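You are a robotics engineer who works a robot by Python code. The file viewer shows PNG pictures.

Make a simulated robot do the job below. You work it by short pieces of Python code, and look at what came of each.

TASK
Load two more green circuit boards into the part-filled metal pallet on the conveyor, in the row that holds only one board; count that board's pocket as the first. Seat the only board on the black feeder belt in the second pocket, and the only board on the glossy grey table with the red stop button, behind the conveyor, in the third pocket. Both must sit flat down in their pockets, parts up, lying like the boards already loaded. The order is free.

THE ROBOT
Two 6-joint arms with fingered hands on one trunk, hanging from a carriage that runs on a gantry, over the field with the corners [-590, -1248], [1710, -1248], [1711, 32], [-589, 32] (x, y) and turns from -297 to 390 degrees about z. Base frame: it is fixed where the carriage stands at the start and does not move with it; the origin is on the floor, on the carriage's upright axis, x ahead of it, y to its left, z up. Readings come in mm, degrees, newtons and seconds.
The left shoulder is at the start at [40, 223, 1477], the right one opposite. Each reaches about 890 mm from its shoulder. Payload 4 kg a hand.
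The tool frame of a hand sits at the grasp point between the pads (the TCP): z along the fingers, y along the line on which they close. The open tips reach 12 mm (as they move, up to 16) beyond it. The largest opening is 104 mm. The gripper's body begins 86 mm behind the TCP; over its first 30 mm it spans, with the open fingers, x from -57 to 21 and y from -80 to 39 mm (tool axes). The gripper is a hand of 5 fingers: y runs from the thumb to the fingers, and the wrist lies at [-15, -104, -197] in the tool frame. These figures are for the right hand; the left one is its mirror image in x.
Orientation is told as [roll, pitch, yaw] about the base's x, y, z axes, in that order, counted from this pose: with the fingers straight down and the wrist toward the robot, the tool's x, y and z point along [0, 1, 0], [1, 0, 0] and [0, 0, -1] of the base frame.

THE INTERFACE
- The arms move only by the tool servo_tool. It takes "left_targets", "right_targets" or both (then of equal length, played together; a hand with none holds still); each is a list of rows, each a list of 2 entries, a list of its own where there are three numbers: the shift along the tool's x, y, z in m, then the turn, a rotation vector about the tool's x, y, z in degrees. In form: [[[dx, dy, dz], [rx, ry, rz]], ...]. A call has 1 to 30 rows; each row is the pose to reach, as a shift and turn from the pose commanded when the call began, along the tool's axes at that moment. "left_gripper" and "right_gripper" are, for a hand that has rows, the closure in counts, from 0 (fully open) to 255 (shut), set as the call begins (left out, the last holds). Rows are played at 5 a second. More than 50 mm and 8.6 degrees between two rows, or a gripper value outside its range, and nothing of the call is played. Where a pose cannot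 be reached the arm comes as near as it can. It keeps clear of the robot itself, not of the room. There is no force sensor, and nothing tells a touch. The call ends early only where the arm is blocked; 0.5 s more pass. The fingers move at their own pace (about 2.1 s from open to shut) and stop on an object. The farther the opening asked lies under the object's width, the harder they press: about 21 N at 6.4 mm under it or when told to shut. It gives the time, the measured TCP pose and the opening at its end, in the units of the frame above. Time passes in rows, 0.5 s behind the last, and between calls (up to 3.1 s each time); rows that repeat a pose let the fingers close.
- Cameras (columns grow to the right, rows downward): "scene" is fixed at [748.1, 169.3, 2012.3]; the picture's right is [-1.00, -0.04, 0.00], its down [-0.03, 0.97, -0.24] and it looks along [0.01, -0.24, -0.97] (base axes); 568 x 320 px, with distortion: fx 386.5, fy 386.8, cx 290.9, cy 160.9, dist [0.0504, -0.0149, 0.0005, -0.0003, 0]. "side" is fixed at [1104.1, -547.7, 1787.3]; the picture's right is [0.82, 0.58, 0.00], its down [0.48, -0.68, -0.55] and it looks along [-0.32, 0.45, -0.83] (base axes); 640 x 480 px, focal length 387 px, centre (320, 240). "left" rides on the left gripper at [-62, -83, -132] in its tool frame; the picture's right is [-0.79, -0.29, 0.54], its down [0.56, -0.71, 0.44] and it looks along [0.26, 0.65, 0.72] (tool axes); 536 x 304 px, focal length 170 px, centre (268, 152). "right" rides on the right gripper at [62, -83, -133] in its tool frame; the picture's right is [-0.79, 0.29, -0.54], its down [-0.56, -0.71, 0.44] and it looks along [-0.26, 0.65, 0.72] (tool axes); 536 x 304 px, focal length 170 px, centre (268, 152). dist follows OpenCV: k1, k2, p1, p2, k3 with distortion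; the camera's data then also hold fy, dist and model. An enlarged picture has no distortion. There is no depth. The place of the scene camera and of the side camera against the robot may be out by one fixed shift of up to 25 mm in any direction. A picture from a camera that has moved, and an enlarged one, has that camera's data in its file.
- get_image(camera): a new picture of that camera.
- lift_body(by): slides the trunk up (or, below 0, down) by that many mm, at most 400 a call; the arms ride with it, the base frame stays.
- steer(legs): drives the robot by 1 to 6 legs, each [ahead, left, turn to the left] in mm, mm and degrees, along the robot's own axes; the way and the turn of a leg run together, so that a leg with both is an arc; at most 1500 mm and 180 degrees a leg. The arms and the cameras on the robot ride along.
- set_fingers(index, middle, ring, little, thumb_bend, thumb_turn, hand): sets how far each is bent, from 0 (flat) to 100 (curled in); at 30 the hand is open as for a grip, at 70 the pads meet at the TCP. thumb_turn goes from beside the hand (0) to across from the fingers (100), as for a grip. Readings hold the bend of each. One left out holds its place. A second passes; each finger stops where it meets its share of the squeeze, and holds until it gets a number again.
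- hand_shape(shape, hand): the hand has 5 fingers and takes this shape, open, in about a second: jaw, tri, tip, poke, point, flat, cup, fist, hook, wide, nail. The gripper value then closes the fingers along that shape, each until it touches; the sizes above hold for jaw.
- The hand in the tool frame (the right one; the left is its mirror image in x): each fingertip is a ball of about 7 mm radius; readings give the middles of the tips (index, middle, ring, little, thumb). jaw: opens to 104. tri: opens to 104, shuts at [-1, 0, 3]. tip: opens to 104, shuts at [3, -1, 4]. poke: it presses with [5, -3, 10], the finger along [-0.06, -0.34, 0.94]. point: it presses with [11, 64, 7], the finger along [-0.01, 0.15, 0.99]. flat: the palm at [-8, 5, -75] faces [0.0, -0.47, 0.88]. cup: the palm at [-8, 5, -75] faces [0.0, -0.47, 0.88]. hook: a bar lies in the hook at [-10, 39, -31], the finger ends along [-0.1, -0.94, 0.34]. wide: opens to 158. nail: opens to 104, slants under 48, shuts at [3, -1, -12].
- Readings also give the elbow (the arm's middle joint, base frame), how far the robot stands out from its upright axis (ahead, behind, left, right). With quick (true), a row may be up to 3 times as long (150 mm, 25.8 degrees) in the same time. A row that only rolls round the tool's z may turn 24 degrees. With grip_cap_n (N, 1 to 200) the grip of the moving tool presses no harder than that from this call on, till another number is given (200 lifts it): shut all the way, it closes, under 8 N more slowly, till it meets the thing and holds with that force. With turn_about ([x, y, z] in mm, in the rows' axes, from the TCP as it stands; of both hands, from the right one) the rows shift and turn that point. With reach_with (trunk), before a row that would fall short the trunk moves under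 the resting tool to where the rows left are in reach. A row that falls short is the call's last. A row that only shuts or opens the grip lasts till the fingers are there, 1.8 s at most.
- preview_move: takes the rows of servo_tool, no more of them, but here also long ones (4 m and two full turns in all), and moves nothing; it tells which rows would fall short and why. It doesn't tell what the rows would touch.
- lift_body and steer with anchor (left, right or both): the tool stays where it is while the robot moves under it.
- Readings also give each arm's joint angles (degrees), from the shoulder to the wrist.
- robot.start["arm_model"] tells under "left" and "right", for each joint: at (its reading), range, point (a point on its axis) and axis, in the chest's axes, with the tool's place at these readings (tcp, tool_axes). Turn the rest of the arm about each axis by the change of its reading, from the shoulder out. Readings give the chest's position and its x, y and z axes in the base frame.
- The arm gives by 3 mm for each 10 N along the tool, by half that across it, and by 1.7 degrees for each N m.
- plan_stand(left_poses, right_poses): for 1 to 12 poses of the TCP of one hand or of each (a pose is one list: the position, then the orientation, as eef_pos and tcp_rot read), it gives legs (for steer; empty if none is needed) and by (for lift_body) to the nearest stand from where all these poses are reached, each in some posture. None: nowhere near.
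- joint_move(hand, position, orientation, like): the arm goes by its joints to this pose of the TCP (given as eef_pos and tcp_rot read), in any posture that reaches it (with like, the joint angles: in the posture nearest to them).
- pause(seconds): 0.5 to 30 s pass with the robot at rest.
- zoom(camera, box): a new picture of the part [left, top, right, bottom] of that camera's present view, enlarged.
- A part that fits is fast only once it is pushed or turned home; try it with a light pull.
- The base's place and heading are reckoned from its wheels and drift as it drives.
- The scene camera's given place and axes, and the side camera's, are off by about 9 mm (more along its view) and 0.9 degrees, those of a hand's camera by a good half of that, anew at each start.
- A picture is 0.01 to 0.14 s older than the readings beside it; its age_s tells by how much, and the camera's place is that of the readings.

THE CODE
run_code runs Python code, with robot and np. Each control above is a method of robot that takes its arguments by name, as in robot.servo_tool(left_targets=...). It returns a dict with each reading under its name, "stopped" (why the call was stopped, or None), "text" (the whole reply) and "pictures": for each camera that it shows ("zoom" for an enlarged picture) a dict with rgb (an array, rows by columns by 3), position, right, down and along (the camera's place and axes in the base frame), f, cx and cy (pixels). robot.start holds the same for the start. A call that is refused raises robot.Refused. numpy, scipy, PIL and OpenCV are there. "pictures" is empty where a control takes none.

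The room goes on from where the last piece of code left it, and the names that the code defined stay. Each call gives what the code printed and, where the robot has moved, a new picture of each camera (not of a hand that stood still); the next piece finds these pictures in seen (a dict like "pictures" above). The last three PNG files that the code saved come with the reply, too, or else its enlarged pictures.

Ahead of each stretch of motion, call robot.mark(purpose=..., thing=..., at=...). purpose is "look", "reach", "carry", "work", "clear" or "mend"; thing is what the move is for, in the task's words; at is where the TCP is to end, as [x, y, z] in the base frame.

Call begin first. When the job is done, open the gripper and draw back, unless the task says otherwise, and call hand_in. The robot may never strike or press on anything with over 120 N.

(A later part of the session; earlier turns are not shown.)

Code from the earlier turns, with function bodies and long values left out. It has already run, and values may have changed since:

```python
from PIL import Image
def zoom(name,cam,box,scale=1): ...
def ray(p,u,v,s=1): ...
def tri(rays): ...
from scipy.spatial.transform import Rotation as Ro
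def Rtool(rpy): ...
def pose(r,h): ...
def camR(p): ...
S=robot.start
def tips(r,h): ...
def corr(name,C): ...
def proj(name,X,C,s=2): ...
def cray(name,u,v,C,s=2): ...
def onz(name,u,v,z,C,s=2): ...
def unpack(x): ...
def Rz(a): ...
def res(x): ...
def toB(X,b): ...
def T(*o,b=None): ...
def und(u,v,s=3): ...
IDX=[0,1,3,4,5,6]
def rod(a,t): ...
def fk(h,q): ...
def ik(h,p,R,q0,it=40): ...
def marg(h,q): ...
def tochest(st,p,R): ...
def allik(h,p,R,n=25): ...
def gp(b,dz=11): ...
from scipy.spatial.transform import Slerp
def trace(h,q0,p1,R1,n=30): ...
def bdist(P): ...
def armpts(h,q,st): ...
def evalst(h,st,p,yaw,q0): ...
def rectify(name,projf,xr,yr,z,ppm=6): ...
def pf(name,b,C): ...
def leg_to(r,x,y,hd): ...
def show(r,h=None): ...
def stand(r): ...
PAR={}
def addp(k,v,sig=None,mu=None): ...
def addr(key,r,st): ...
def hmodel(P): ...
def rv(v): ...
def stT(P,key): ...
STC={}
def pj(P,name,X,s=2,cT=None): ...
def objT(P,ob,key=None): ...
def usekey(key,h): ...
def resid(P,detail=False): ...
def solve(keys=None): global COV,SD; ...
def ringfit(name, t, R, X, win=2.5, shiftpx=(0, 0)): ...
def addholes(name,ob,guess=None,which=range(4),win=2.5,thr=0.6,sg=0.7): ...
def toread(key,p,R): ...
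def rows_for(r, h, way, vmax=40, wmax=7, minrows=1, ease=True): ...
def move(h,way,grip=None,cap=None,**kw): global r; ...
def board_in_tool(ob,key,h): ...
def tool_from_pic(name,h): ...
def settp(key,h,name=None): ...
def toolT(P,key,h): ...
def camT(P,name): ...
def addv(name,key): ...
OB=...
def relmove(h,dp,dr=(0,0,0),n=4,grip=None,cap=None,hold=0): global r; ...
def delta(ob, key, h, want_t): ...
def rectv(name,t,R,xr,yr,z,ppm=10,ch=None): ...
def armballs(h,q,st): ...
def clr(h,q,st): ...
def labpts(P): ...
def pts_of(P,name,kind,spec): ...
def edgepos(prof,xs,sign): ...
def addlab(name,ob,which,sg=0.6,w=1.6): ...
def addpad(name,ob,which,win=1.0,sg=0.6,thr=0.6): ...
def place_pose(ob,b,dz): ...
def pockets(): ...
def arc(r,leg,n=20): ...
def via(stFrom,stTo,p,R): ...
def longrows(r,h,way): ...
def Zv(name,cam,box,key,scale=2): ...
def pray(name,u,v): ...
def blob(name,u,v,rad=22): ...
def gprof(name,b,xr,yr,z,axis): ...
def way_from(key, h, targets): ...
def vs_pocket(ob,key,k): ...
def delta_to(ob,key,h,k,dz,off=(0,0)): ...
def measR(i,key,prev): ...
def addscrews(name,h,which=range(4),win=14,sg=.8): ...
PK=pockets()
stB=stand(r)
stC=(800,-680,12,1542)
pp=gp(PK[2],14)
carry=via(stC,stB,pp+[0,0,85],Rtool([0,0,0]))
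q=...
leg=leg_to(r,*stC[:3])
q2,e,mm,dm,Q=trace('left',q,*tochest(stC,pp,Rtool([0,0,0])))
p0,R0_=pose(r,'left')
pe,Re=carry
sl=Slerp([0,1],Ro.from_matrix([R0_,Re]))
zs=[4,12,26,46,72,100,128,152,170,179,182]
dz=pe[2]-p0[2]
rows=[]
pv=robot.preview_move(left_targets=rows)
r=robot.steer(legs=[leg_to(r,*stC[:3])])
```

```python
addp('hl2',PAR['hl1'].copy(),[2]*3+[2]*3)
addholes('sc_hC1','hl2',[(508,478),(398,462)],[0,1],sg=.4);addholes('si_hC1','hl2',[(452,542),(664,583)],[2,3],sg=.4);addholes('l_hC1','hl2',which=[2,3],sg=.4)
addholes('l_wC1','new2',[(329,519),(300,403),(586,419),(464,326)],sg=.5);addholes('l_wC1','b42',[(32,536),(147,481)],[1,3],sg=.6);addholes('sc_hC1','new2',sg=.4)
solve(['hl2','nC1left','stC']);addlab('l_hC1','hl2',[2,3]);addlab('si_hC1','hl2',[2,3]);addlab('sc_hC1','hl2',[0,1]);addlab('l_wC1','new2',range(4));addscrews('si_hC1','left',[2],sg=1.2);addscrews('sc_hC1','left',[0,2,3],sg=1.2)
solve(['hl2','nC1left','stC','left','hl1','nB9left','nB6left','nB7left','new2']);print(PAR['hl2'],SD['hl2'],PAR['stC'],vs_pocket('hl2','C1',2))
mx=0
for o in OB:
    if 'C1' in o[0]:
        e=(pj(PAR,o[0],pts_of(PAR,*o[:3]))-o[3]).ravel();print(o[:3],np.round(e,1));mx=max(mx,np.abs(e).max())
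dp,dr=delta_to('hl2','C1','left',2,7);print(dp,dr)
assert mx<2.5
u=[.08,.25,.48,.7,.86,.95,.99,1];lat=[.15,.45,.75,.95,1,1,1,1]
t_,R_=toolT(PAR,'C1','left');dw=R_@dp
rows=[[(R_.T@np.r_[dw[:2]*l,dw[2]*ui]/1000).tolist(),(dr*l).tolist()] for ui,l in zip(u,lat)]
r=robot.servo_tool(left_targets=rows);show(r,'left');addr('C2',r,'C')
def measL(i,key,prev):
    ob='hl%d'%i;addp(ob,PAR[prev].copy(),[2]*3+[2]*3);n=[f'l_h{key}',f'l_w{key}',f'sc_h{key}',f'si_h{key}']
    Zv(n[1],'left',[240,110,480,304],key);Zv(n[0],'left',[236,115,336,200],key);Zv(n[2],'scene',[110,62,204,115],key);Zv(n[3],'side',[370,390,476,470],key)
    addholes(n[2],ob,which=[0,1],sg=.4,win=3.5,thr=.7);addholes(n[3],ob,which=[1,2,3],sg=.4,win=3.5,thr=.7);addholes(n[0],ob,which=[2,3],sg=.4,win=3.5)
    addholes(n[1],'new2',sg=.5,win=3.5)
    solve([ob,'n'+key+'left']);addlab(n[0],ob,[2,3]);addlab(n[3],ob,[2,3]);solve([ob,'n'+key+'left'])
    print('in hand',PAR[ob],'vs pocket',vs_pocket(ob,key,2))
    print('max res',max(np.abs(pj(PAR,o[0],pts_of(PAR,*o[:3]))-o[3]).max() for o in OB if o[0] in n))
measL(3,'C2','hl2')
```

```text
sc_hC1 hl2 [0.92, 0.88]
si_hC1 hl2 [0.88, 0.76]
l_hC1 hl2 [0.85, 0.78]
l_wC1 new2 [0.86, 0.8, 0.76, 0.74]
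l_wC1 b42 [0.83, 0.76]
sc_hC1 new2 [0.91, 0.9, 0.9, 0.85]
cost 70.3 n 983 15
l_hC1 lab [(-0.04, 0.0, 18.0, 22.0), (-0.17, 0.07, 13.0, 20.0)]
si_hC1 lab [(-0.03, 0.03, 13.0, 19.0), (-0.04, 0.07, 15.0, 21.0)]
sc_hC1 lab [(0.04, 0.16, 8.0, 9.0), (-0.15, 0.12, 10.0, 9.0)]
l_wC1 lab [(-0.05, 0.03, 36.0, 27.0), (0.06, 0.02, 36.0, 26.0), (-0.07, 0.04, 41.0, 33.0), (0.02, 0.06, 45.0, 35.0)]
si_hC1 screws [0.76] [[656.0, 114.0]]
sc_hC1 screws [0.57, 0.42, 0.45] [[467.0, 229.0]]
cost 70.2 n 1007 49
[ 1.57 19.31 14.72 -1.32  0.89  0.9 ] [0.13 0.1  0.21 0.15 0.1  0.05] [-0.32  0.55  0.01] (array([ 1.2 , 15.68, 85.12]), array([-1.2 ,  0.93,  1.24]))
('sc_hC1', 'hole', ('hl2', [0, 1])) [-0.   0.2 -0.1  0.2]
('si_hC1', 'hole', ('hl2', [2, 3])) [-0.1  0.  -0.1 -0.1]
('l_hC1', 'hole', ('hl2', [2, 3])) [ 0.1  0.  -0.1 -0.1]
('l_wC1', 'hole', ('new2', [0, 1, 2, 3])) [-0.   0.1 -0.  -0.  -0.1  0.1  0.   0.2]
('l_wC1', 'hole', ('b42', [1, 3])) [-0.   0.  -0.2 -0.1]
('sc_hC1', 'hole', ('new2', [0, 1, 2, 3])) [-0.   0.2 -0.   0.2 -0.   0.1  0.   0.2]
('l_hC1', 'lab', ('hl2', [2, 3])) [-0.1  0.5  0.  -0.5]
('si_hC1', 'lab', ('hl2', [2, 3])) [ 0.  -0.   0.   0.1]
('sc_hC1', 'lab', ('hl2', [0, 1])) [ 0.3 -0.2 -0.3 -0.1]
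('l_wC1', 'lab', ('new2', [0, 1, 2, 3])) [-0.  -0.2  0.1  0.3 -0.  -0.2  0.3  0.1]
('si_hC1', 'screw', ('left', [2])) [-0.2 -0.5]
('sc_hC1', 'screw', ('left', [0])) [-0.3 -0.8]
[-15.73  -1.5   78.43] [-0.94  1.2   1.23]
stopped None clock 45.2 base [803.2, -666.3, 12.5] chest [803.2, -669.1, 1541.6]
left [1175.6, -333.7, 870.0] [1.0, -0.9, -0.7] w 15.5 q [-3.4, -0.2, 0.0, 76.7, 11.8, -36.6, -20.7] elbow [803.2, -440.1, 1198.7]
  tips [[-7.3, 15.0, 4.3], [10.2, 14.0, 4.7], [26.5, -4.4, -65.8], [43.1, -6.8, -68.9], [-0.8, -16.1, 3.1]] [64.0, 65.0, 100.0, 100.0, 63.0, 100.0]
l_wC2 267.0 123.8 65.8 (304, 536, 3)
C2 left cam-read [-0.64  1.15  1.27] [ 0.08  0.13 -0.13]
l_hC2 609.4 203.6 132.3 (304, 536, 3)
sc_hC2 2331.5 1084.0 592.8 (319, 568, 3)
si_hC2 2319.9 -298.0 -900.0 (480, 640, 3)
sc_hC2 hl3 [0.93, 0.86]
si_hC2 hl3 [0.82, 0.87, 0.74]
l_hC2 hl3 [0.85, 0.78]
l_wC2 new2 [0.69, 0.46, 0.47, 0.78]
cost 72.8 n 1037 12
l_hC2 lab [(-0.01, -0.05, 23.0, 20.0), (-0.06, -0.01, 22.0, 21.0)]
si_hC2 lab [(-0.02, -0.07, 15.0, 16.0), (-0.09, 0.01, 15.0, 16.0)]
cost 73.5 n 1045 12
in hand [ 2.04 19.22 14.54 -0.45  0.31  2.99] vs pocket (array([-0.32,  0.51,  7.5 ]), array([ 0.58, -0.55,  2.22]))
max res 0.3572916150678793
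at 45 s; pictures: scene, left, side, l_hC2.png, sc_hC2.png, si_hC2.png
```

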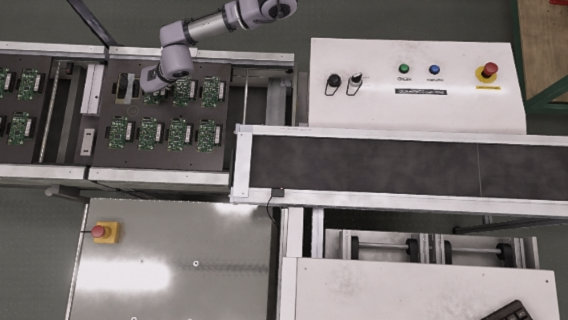

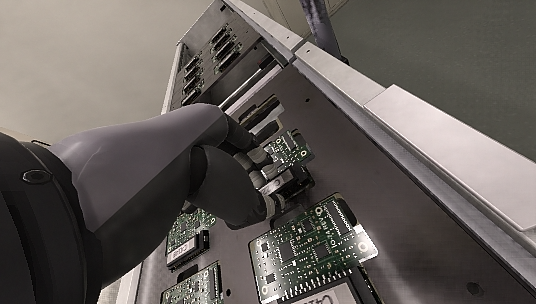

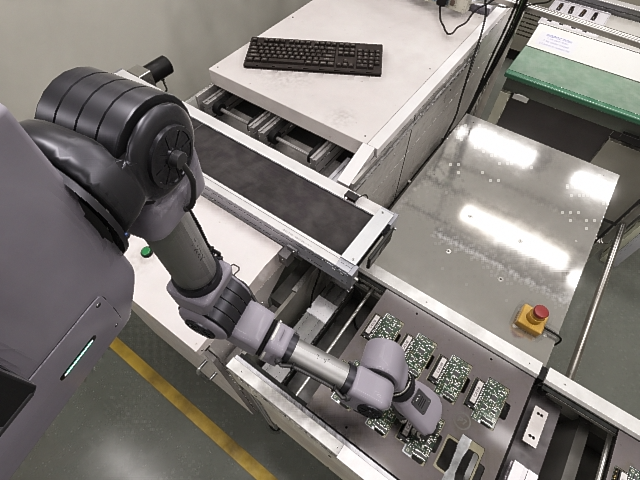

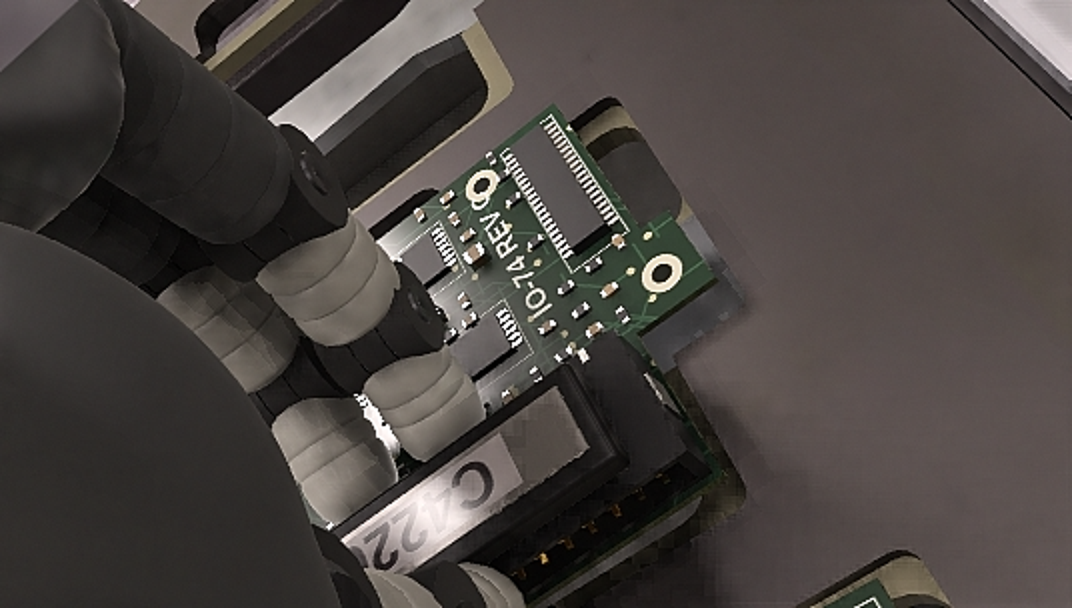

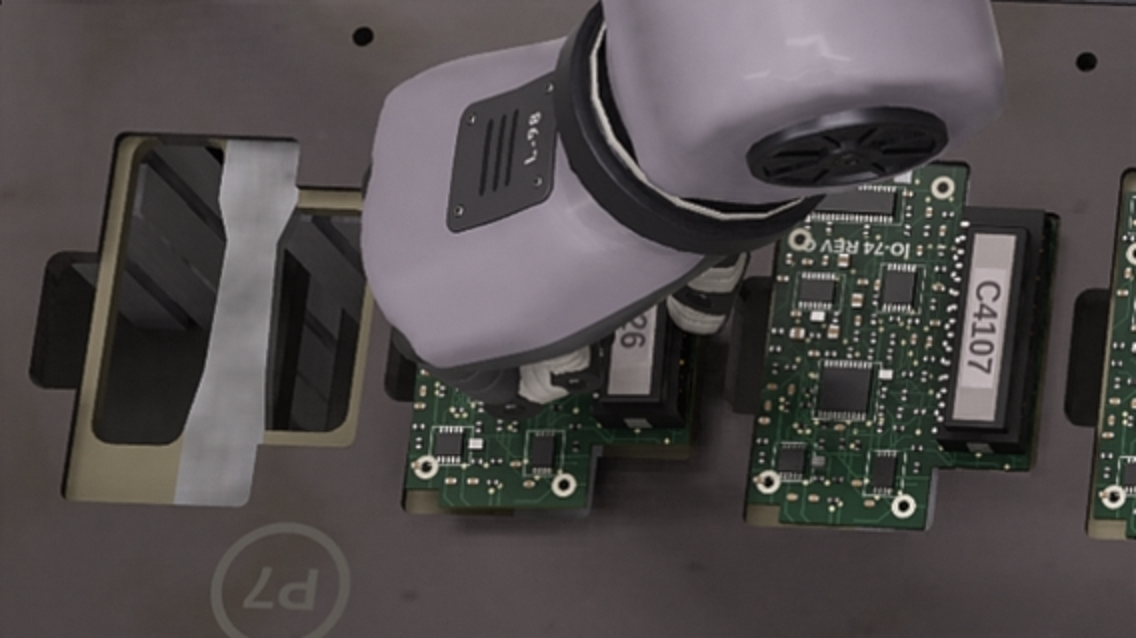

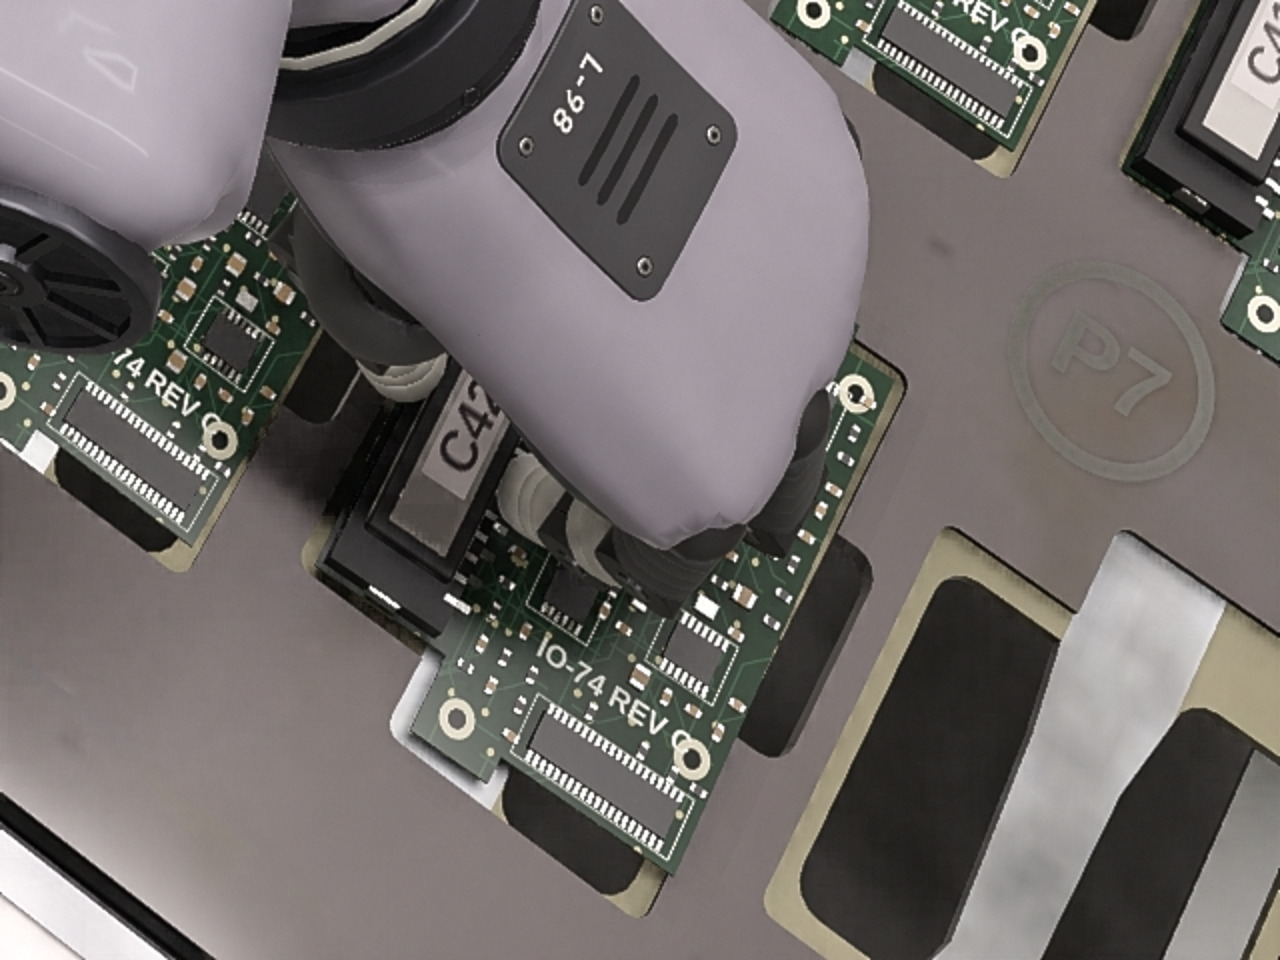

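```python
dp,dr=delta_to('hl3','C2','left',2,4.2);print(dp,dr)
relmove('left',dp,dr,n=3);addr('C3',r,'C')
measL(4,'C3','hl3')
```

```text
[0.34 0.34 3.11] [ 0.5  -0.62  2.22]
stopped None clock 46.2 base [803.2, -666.3, 12.5] chest [803.3, -669.1, 1541.6]
left [1174.1, -333.1, 868.9] [0.7, -0.3, -3.1] w 15.5 q [-2.6, 0.5, 0.0, 76.0, 15.1, -37.9, -24.5] elbow [808.6, -436.5, 1196.4]
  tips [[-7.3, 15.0, 4.3], [10.2, 14.0, 4.7], [26.5, -4.4, -65.8], [43.1, -6.8, -68.9], [-0.6, -15.9, 3.5]] [65.0, 65.0, 100.0, 100.0, 63.0, 100.0]
l_wC3 267.0 123.8 65.8 (304, 536, 3)
C3 left cam-read [ 0.79  0.32 -1.38] [-0.01 -0.03 -0.08]
l_hC3 609.4 203.6 132.3 (304, 536, 3)
sc_hC3 2331.5 1084.0 592.8 (319, 568, 3)
si_hC3 2319.9 -298.0 -900.0 (480, 640, 3)
sc_hC3 hl4 [0.92, 0.87]
si_hC3 hl4 [0.82, 0.87, 0.75]
l_hC3 hl4 [0.85, 0.78]
l_wC3 new2 [0.61, 0.47, 0.42, 0.77]
cost 75.1 n 1075 12
l_hC3 lab [(-0.0, 0.05, 19.0, 21.0), (-0.1, 0.02, 17.0, 20.0)]
si_hC3 lab [(0.02, -0.01, 15.0, 18.0), (-0.04, 0.03, 15.0, 21.0)]
cost 75.7 n 1083 12
in hand [ 1.99 19.14 14.46 -0.49  0.34  2.55] vs pocket (array([ 0.48, -0.59,  4.72]), array([ 0.21, -0.  , -0.55]))
max res 0.2956550434263363
at 46 s; pictures: scene, side, l_hC3.png, sc_hC3.png, si_hC3.png
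```

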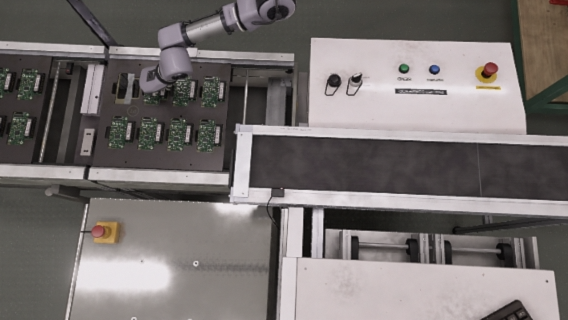

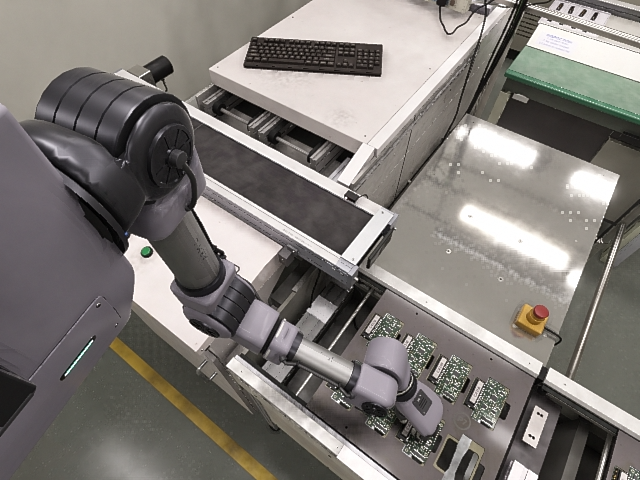

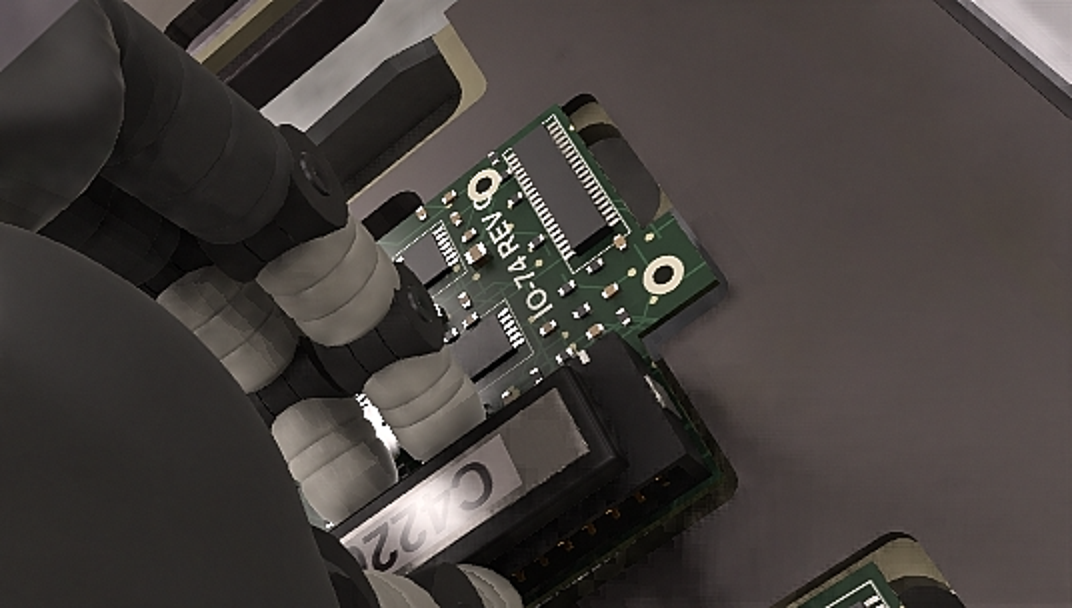

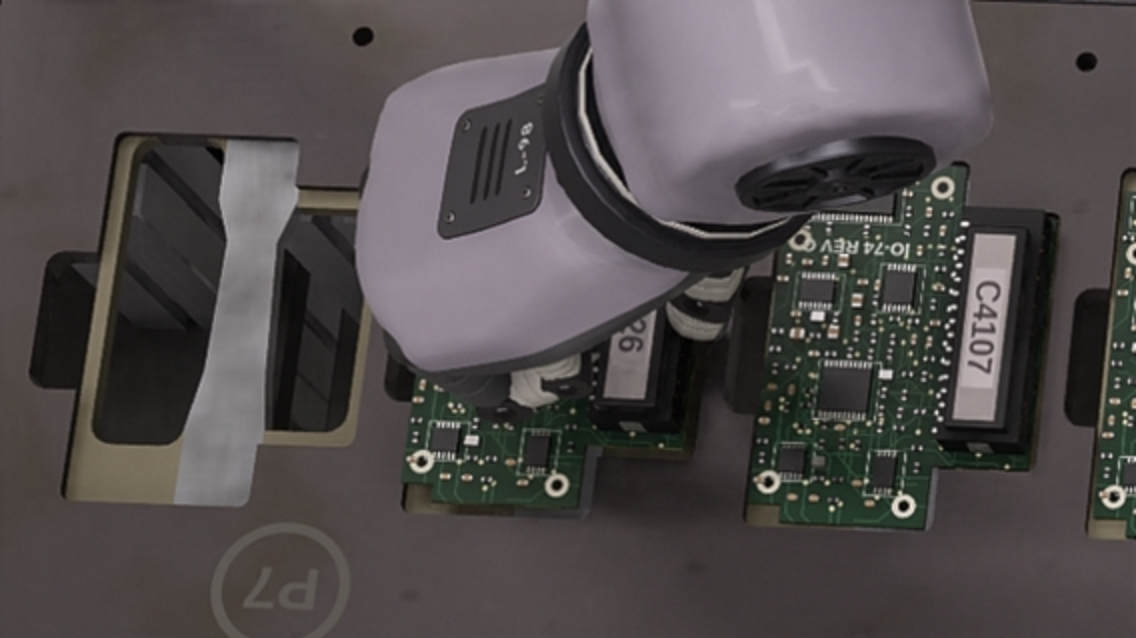

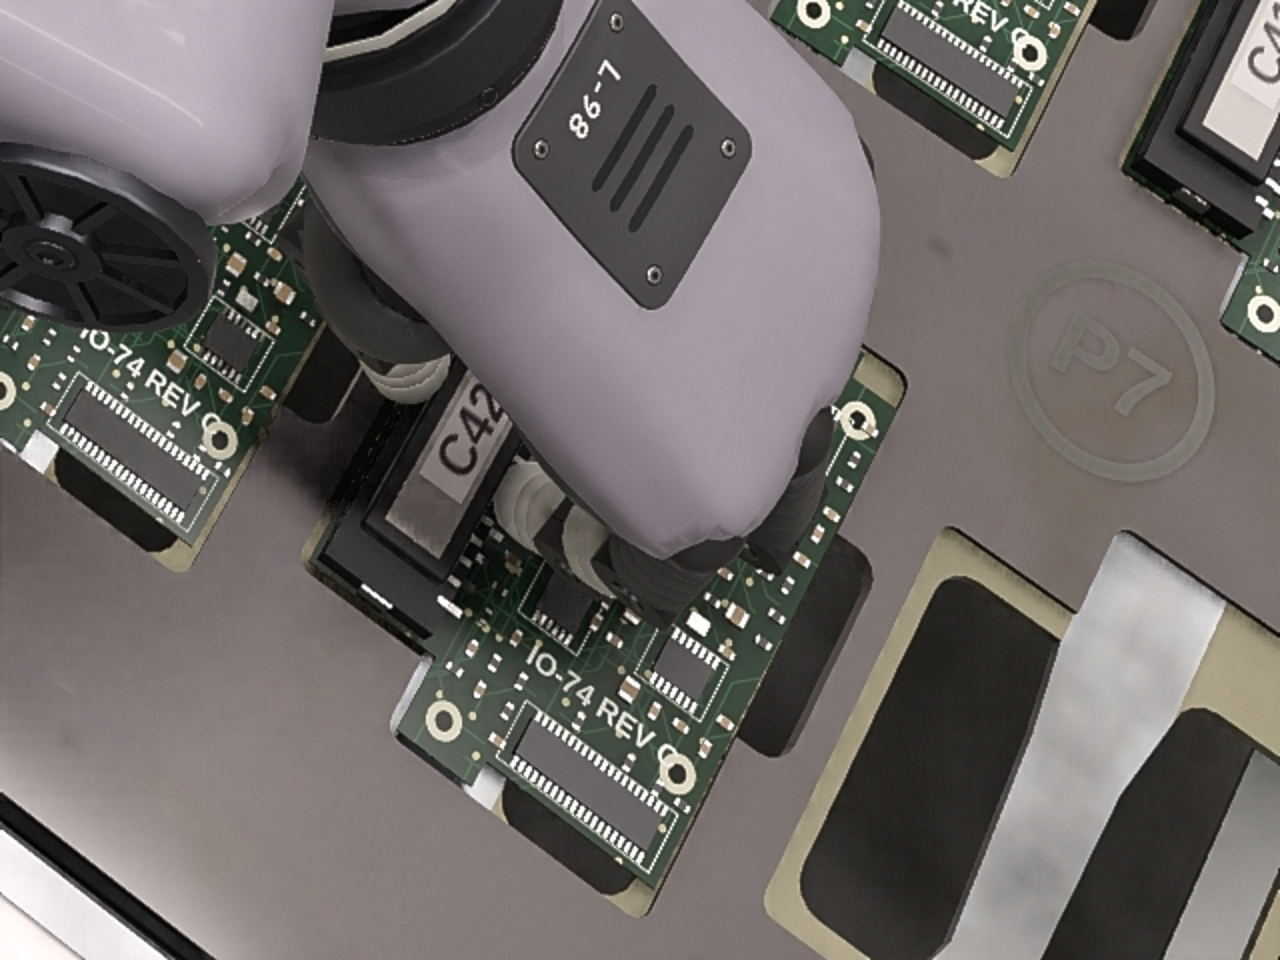

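```python
t_,R_=toolT(PAR,'C3','left');drv=R_.T@np.array([0,0,0.35])
rows=[[(R_.T@np.array(d)/1000).tolist(),drv.tolist()] for d in[(-0.3,0.25,-1.3),(-0.35,0.3,-3.4),(-0.35,0.3,-5.3)]]
r=robot.servo_tool(left_targets=rows);show(r,'left');addr('C4',r,'C')
measL(5,'C4','hl4')
```

```text
stopped None clock 47.1 base [803.2, -666.3, 12.5] chest [803.2, -669.1, 1541.7]
left [1175.0, -333.5, 862.6] [0.7, -0.4, -2.5] w 15.6 q [-2.3, 0.5, 0.0, 74.6, 15.0, -36.7, -24.2] elbow [812.3, -436.6, 1197.2]
  tips [[-7.0, 14.6, 3.8], [10.2, 14.0, 4.7], [26.5, -4.4, -65.8], [43.1, -6.8, -68.9], [-0.6, -15.9, 3.5]] [65.0, 65.0, 100.0, 100.0, 63.0, 100.0]
l_wC4 267.0 123.8 65.8 (304, 536, 3)
C4 left cam-read [-0.18  1.04 -1.25] [ 0.05  0.04 -0.28]
l_hC4 609.4 203.6 132.3 (304, 536, 3)
sc_hC4 2331.5 1084.0 592.8 (319, 568, 3)
si_hC4 2319.9 -298.0 -900.0 (480, 640, 3)
sc_hC4 hl5 [0.92, 0.87]
si_hC4 hl5 [0.83, 0.87, 0.73]
l_hC4 hl5 [0.84, 0.78]
l_wC4 new2 [0.71, 0.62, 0.43, 0.79]
cost 78.0 n 1115 12
l_hC4 lab [(0.02, 0.0, 21.0, 21.0), (-0.05, 0.03, 17.0, 21.0)]
si_hC4 lab [(-0.01, 0.02, 15.0, 18.0), (-0.05, 0.0, 14.0, 18.0)]
cost 78.2 n 1123 12
in hand [ 1.88 19.1  14.25 -0.78  0.3   2.5 ] vs pocket (array([-0.19,  0.16, -0.05]), array([-0.04, -0.08, -0.11]))
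max res 0.2520959443002653
at 47 s; pictures: scene, left, side, l_hC4.png, sc_hC4.png, si_hC4.png
```

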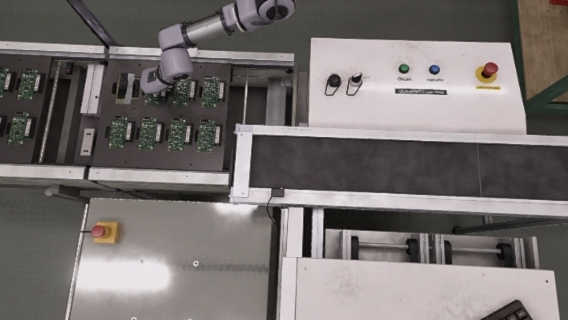

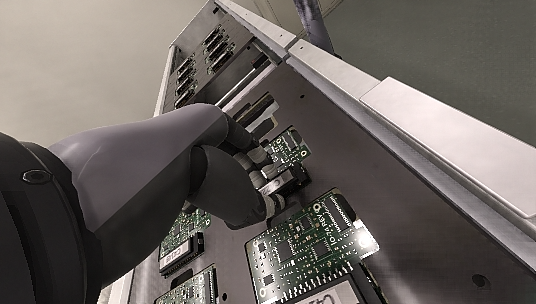

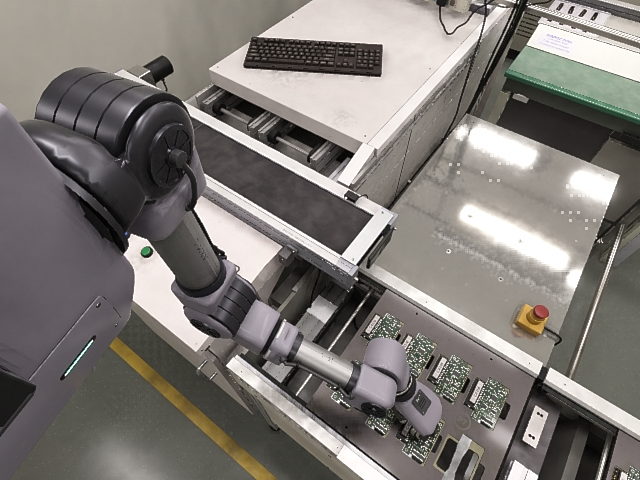

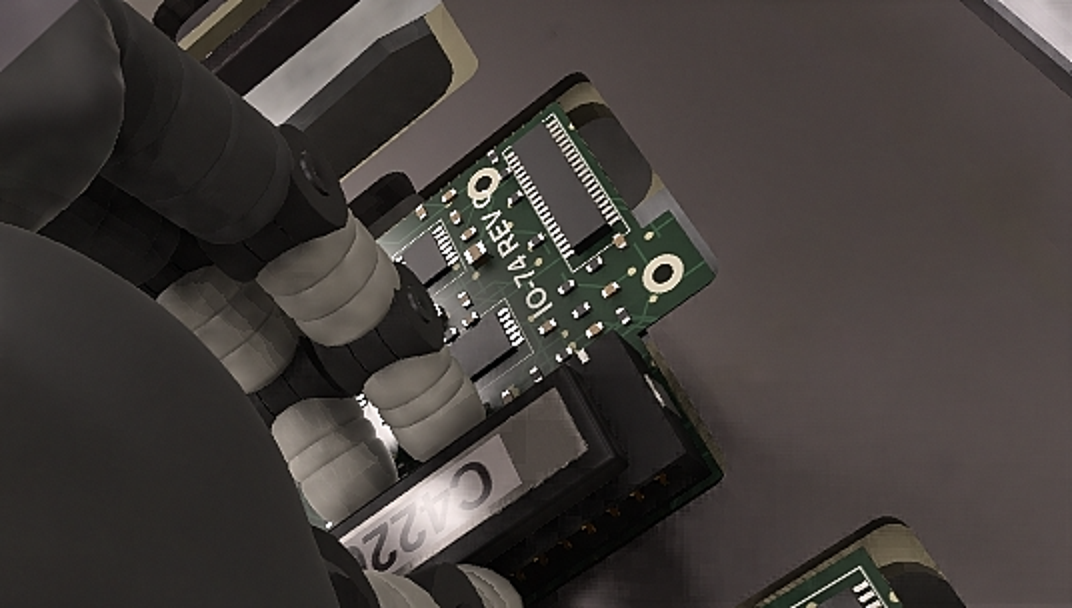

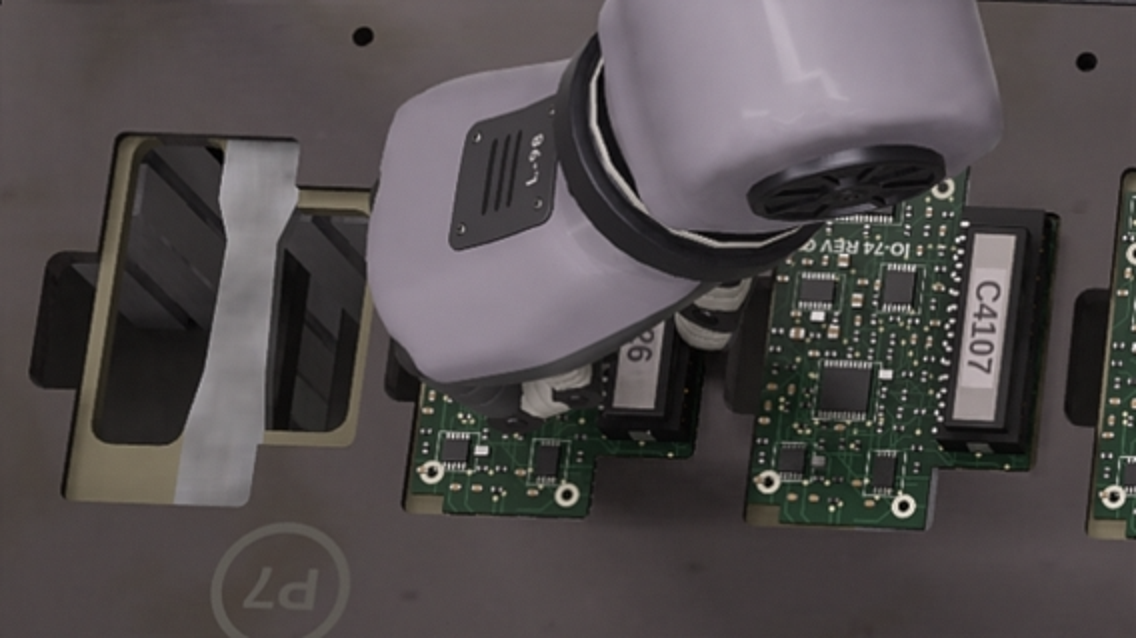

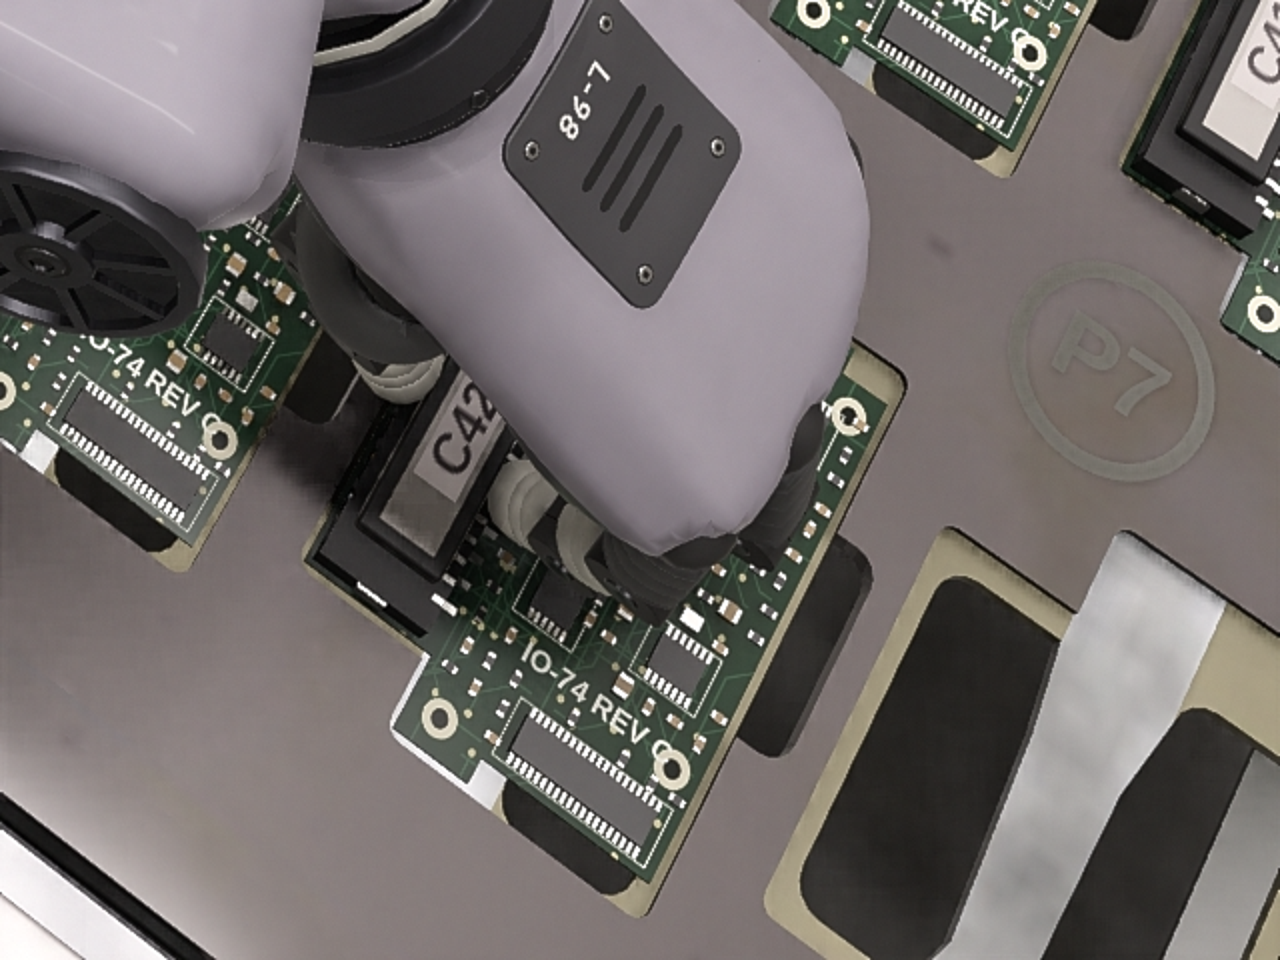

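```python
t_,R_=toolT(PAR,'C4','left')
drv=Ro.from_matrix(R_.T@Rtool([0,0,0])).as_rotvec(degrees=True)
D=[((0,0,0.5),0),((0,0,0.8),0),((0,0,1),0),((0,0,2),0),((0,0,8),0),((0,0,22),0),((-2,0,46),.1),((-10,-2,80),.3),((-22,-4,118),.55),((-35,-6,154),.8),((-45,-8,182),.95),((-49,-9,196),1),((-50,-9,200),1)]
rows=[[(R_.T@np.array(d)/1000).tolist(),(drv*f).tolist()] for d,f in D]
pv=robot.preview_move(left_targets=rows);print(pv['text'].split('\n')[0]);assert 'every row' in pv['text']
robot.mark(purpose='clear',thing='board in the third pocket',at=[float(v) for v in t_+D[-1][0]])
r=robot.servo_tool(left_targets=rows,left_gripper=160);show(r);addr('C5',r,'C')
Zv('si_f','side',[345,375,465,465],'C5');Zv('l_f','left',[240,160,400,290],'C5');Zv('sc_f','scene',[138,66,232,119],'C5')
addp('f2',PAR['new2'].copy());addp('f3',pockets()[2].copy());addp('f1',PAR['pock'].copy())
for ob in('f1','f2','f3'):
    for n in('sc_f','si_f','l_f'):addholes(n,ob,sg=.4,win=3.5,thr=.72)
solve(['f1','f2','f3','nC5left'])
for ob,k in(('f1',0),('f2',1),('f3',2)):print(ob,PAR[ob]-pockets()[k],SD[ob])
for o in OB:
    if o[0].endswith('_f'):print(o[:3],np.round((pj(PAR,o[0],pts_of(PAR,*o[:3]))-o[3]).ravel(),1))
```

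```text
every row is in reach
stopped None clock 51.2 base [803.2, -666.3, 12.5] chest [803.2, -669.0, 1541.6]
left [1124.0, -341.0, 1061.8] [0.1, 0.3, -0.5] w 39.6 q [-15.0, 0.9, 0.0, 122.8, 8.6, -71.8, -12.4] elbow [733.3, -451.2, 1202.0]
  tips [[-8.1, 27.0, 3.8], [10.2, 27.2, 3.5], [26.0, -7.0, -55.8], [41.7, -8.5, -61.7], [0.6, -28.4, 2.9]] [55.0, 55.0, 95.0, 96.0, 55.0, 100.0]
right [1095.2, -906.7, 987.4] [-0.2, 0.1, 2.9] w 38.4 q [-42.4, 2.2, 0.0, 120.7, -7.9, -42.2, 15.5] elbow [687.0, -934.7, 1267.0]
  tips [[7.5, 26.6, 3.9], [-10.0, 26.7, 4.0], [-26.4, -7.3, -55.9], [-41.3, -9.4, -62.4], [0.0, -28.2, 2.8]] [55.0, 55.0, 95.0, 96.0, 55.0, 100.0]
si_f 2062.1 -133.3 -720.0 (480, 640, 3)
l_f 398.5 146.4 -18.7 (304, 536, 3)
C5 left cam-read [ 0.44  0.86 -0.58] [ 0.06 -0.15 -0.04]
sc_f 2331.5 918.3 569.7 (319, 568, 3)
sc_f f1 [0.89, 0.87, 0.89, 0.84]
si_f f1 [0.0, 0.0, 0.0, 0.76]
l_f f1 [0.0, 0.85, 0.76, 0.83]
sc_f f2 [0.9, 0.87, 0.9, 0.82]
si_f f2 [0.51, 0.84, 0.87, 0.77]
l_f f2 [0.87, 0.83, 0.86, 0.81]
sc_f f3 [0.91, 0.89, 0.9, 0.84]
si_f f3 [0.19, 0.85, 0.87, 0.77]
l_f f3 [0.85, 0.62, 0.88, 0.81]
cost 80.7 n 1187 18
f1 [ 0.01  0.    0.01 -0.02] [0.05 0.06 0.13 0.05]
f2 [-1.33 -0.26  0.03 -0.17] [0.04 0.04 0.1  0.04]
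f3 [-0.2   0.13  0.05 -0.1 ] [0.04 0.04 0.1  0.04]
('sc_f', 'hole', ('f1', [0, 1, 2, 3])) [-0.  -0.1 -0.1 -0.   0.1  0.1  0.1  0. ]
('si_f', 'hole', ('f1', [3])) [0.1 0. ]
('l_f', 'hole', ('f1', [1, 2, 3])) [-0.   0.1  0.1 -0.1 -0.   0.1]
('sc_f', 'hole', ('f2', [0, 1, 2, 3])) [-0.  -0.1  0.2 -0.1  0.1  0.   0.  -0. ]
('si_f', 'hole', ('f2', [1, 2, 3])) [ 0.   0.1  0.1 -0.   0.1 -0.1]
('l_f', 'hole', ('f2', [0, 1, 2, 3])) [-0.1 -0.  -0.  -0.   0.1 -0.1 -0.   0.1]
('sc_f', 'hole', ('f3', [0, 1, 2, 3])) [-0.  -0.1  0.1 -0.   0.   0.   0.2  0. ]
('si_f', 'hole', ('f3', [1, 2, 3])) [ 0.   0.1  0.  -0.   0.1 -0. ]
('l_f', 'hole', ('f3', [0, 2, 3])) [-0.  -0.  -0.1 -0.1 -0.1 -0. ]
at 51 s; pictures: scene, left, side, si_f.png, l_f.png, sc_f.png
```

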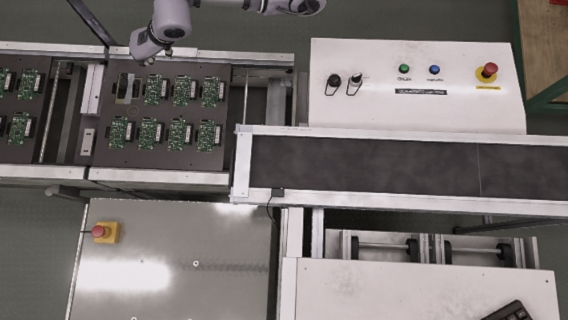

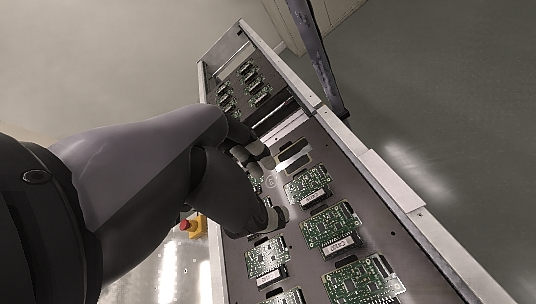

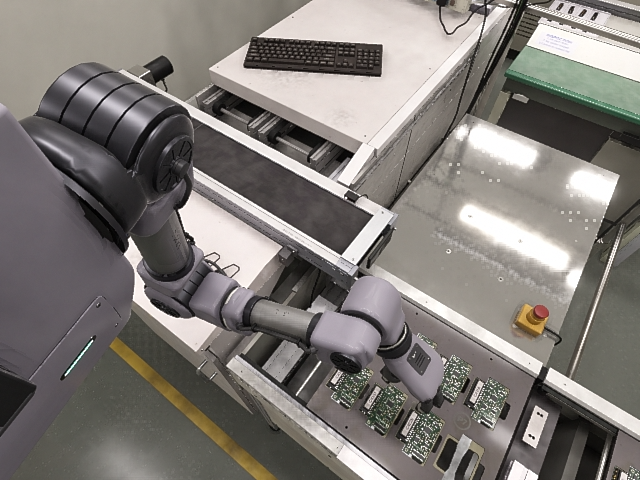

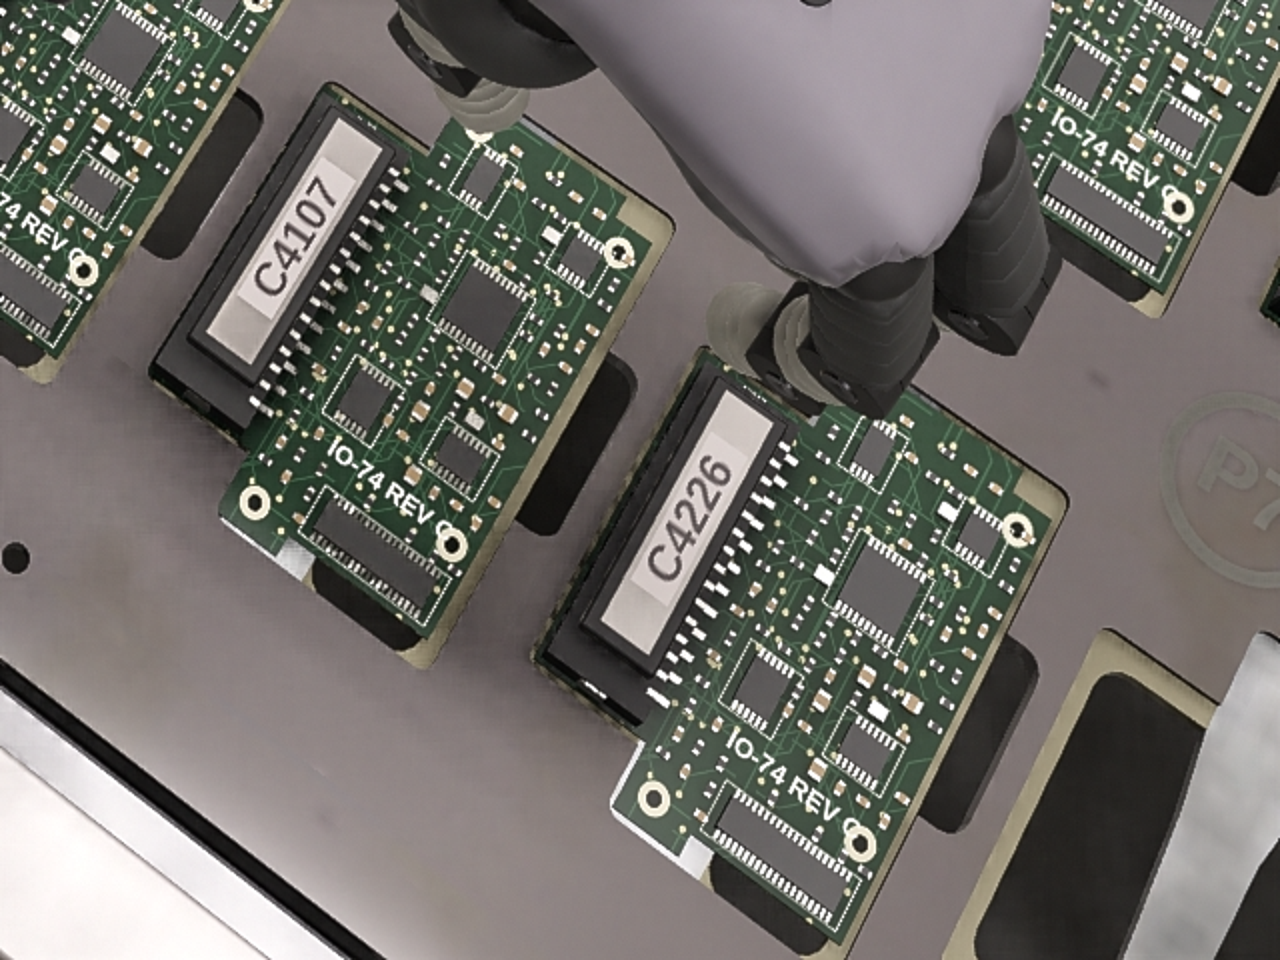

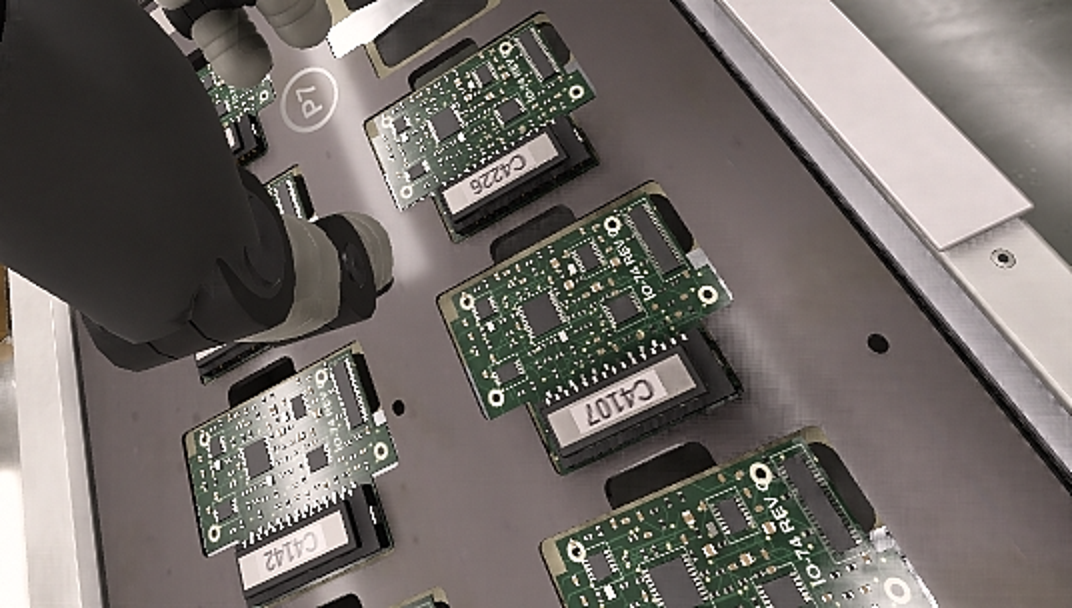

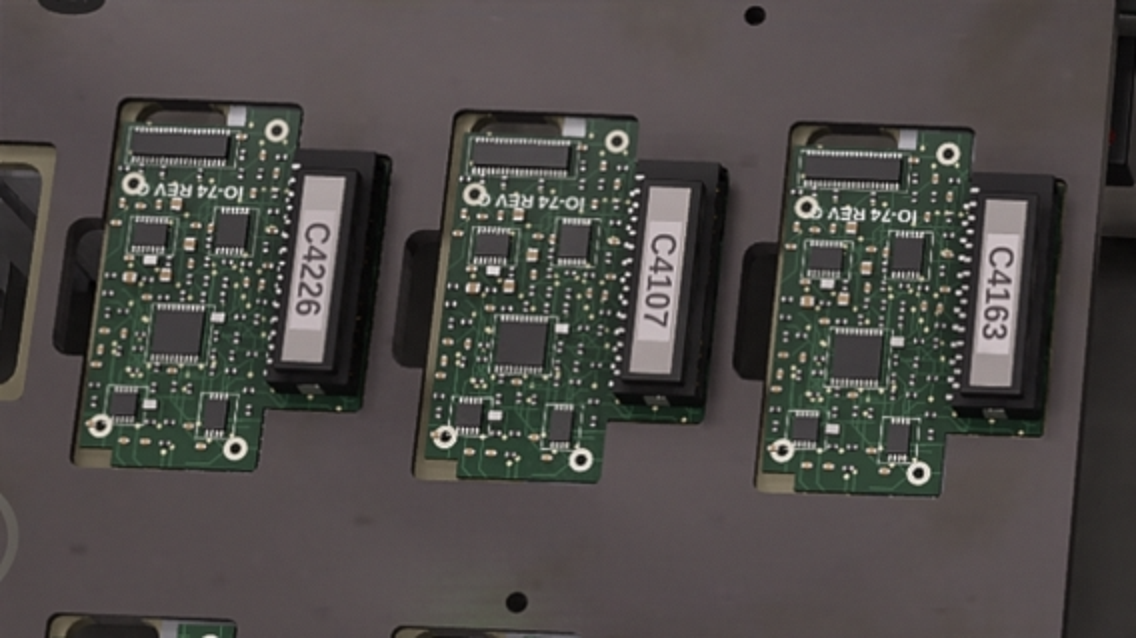

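```python
for ob in('f1','f2','f3'):
    zs=[]
    for i in range(4):
        rs=[pray(o[0],*o[3][list(o[2][1]).index(i)]) for o in OB if o[0].endswith('_f') and o[2][0]==ob and i in o[2][1]]
        zs.append(round(float(tri(rs)[0][2]-PAR['pock'][2]),2) if len(rs)>1 else None)
    print(ob,'hole heights against the first board',zs)
a=np.asarray(S['pictures']['scene']['rgb']).astype(np.uint8);b_=np.asarray(robot.get_image(camera='scene')['pictures']['scene']['rgb']).astype(np.uint8)
d=np.clip(np.abs(a.astype(int)-b_)*3,0,255).astype(np.uint8)
Image.fromarray(np.vstack([b_,d])).resize((1136,1280),Image.BICUBIC).save('cmp.png')
```

```text
f1 hole heights against the first board [None, -0.05, 0.11, 0.02]
f2 hole heights against the first board [-0.02, 0.03, 0.08, 0.01]
f3 hole heights against the first board [0.01, 0.1, 0.04, 0.04]
at 51 s; pictures: cmp.png
```

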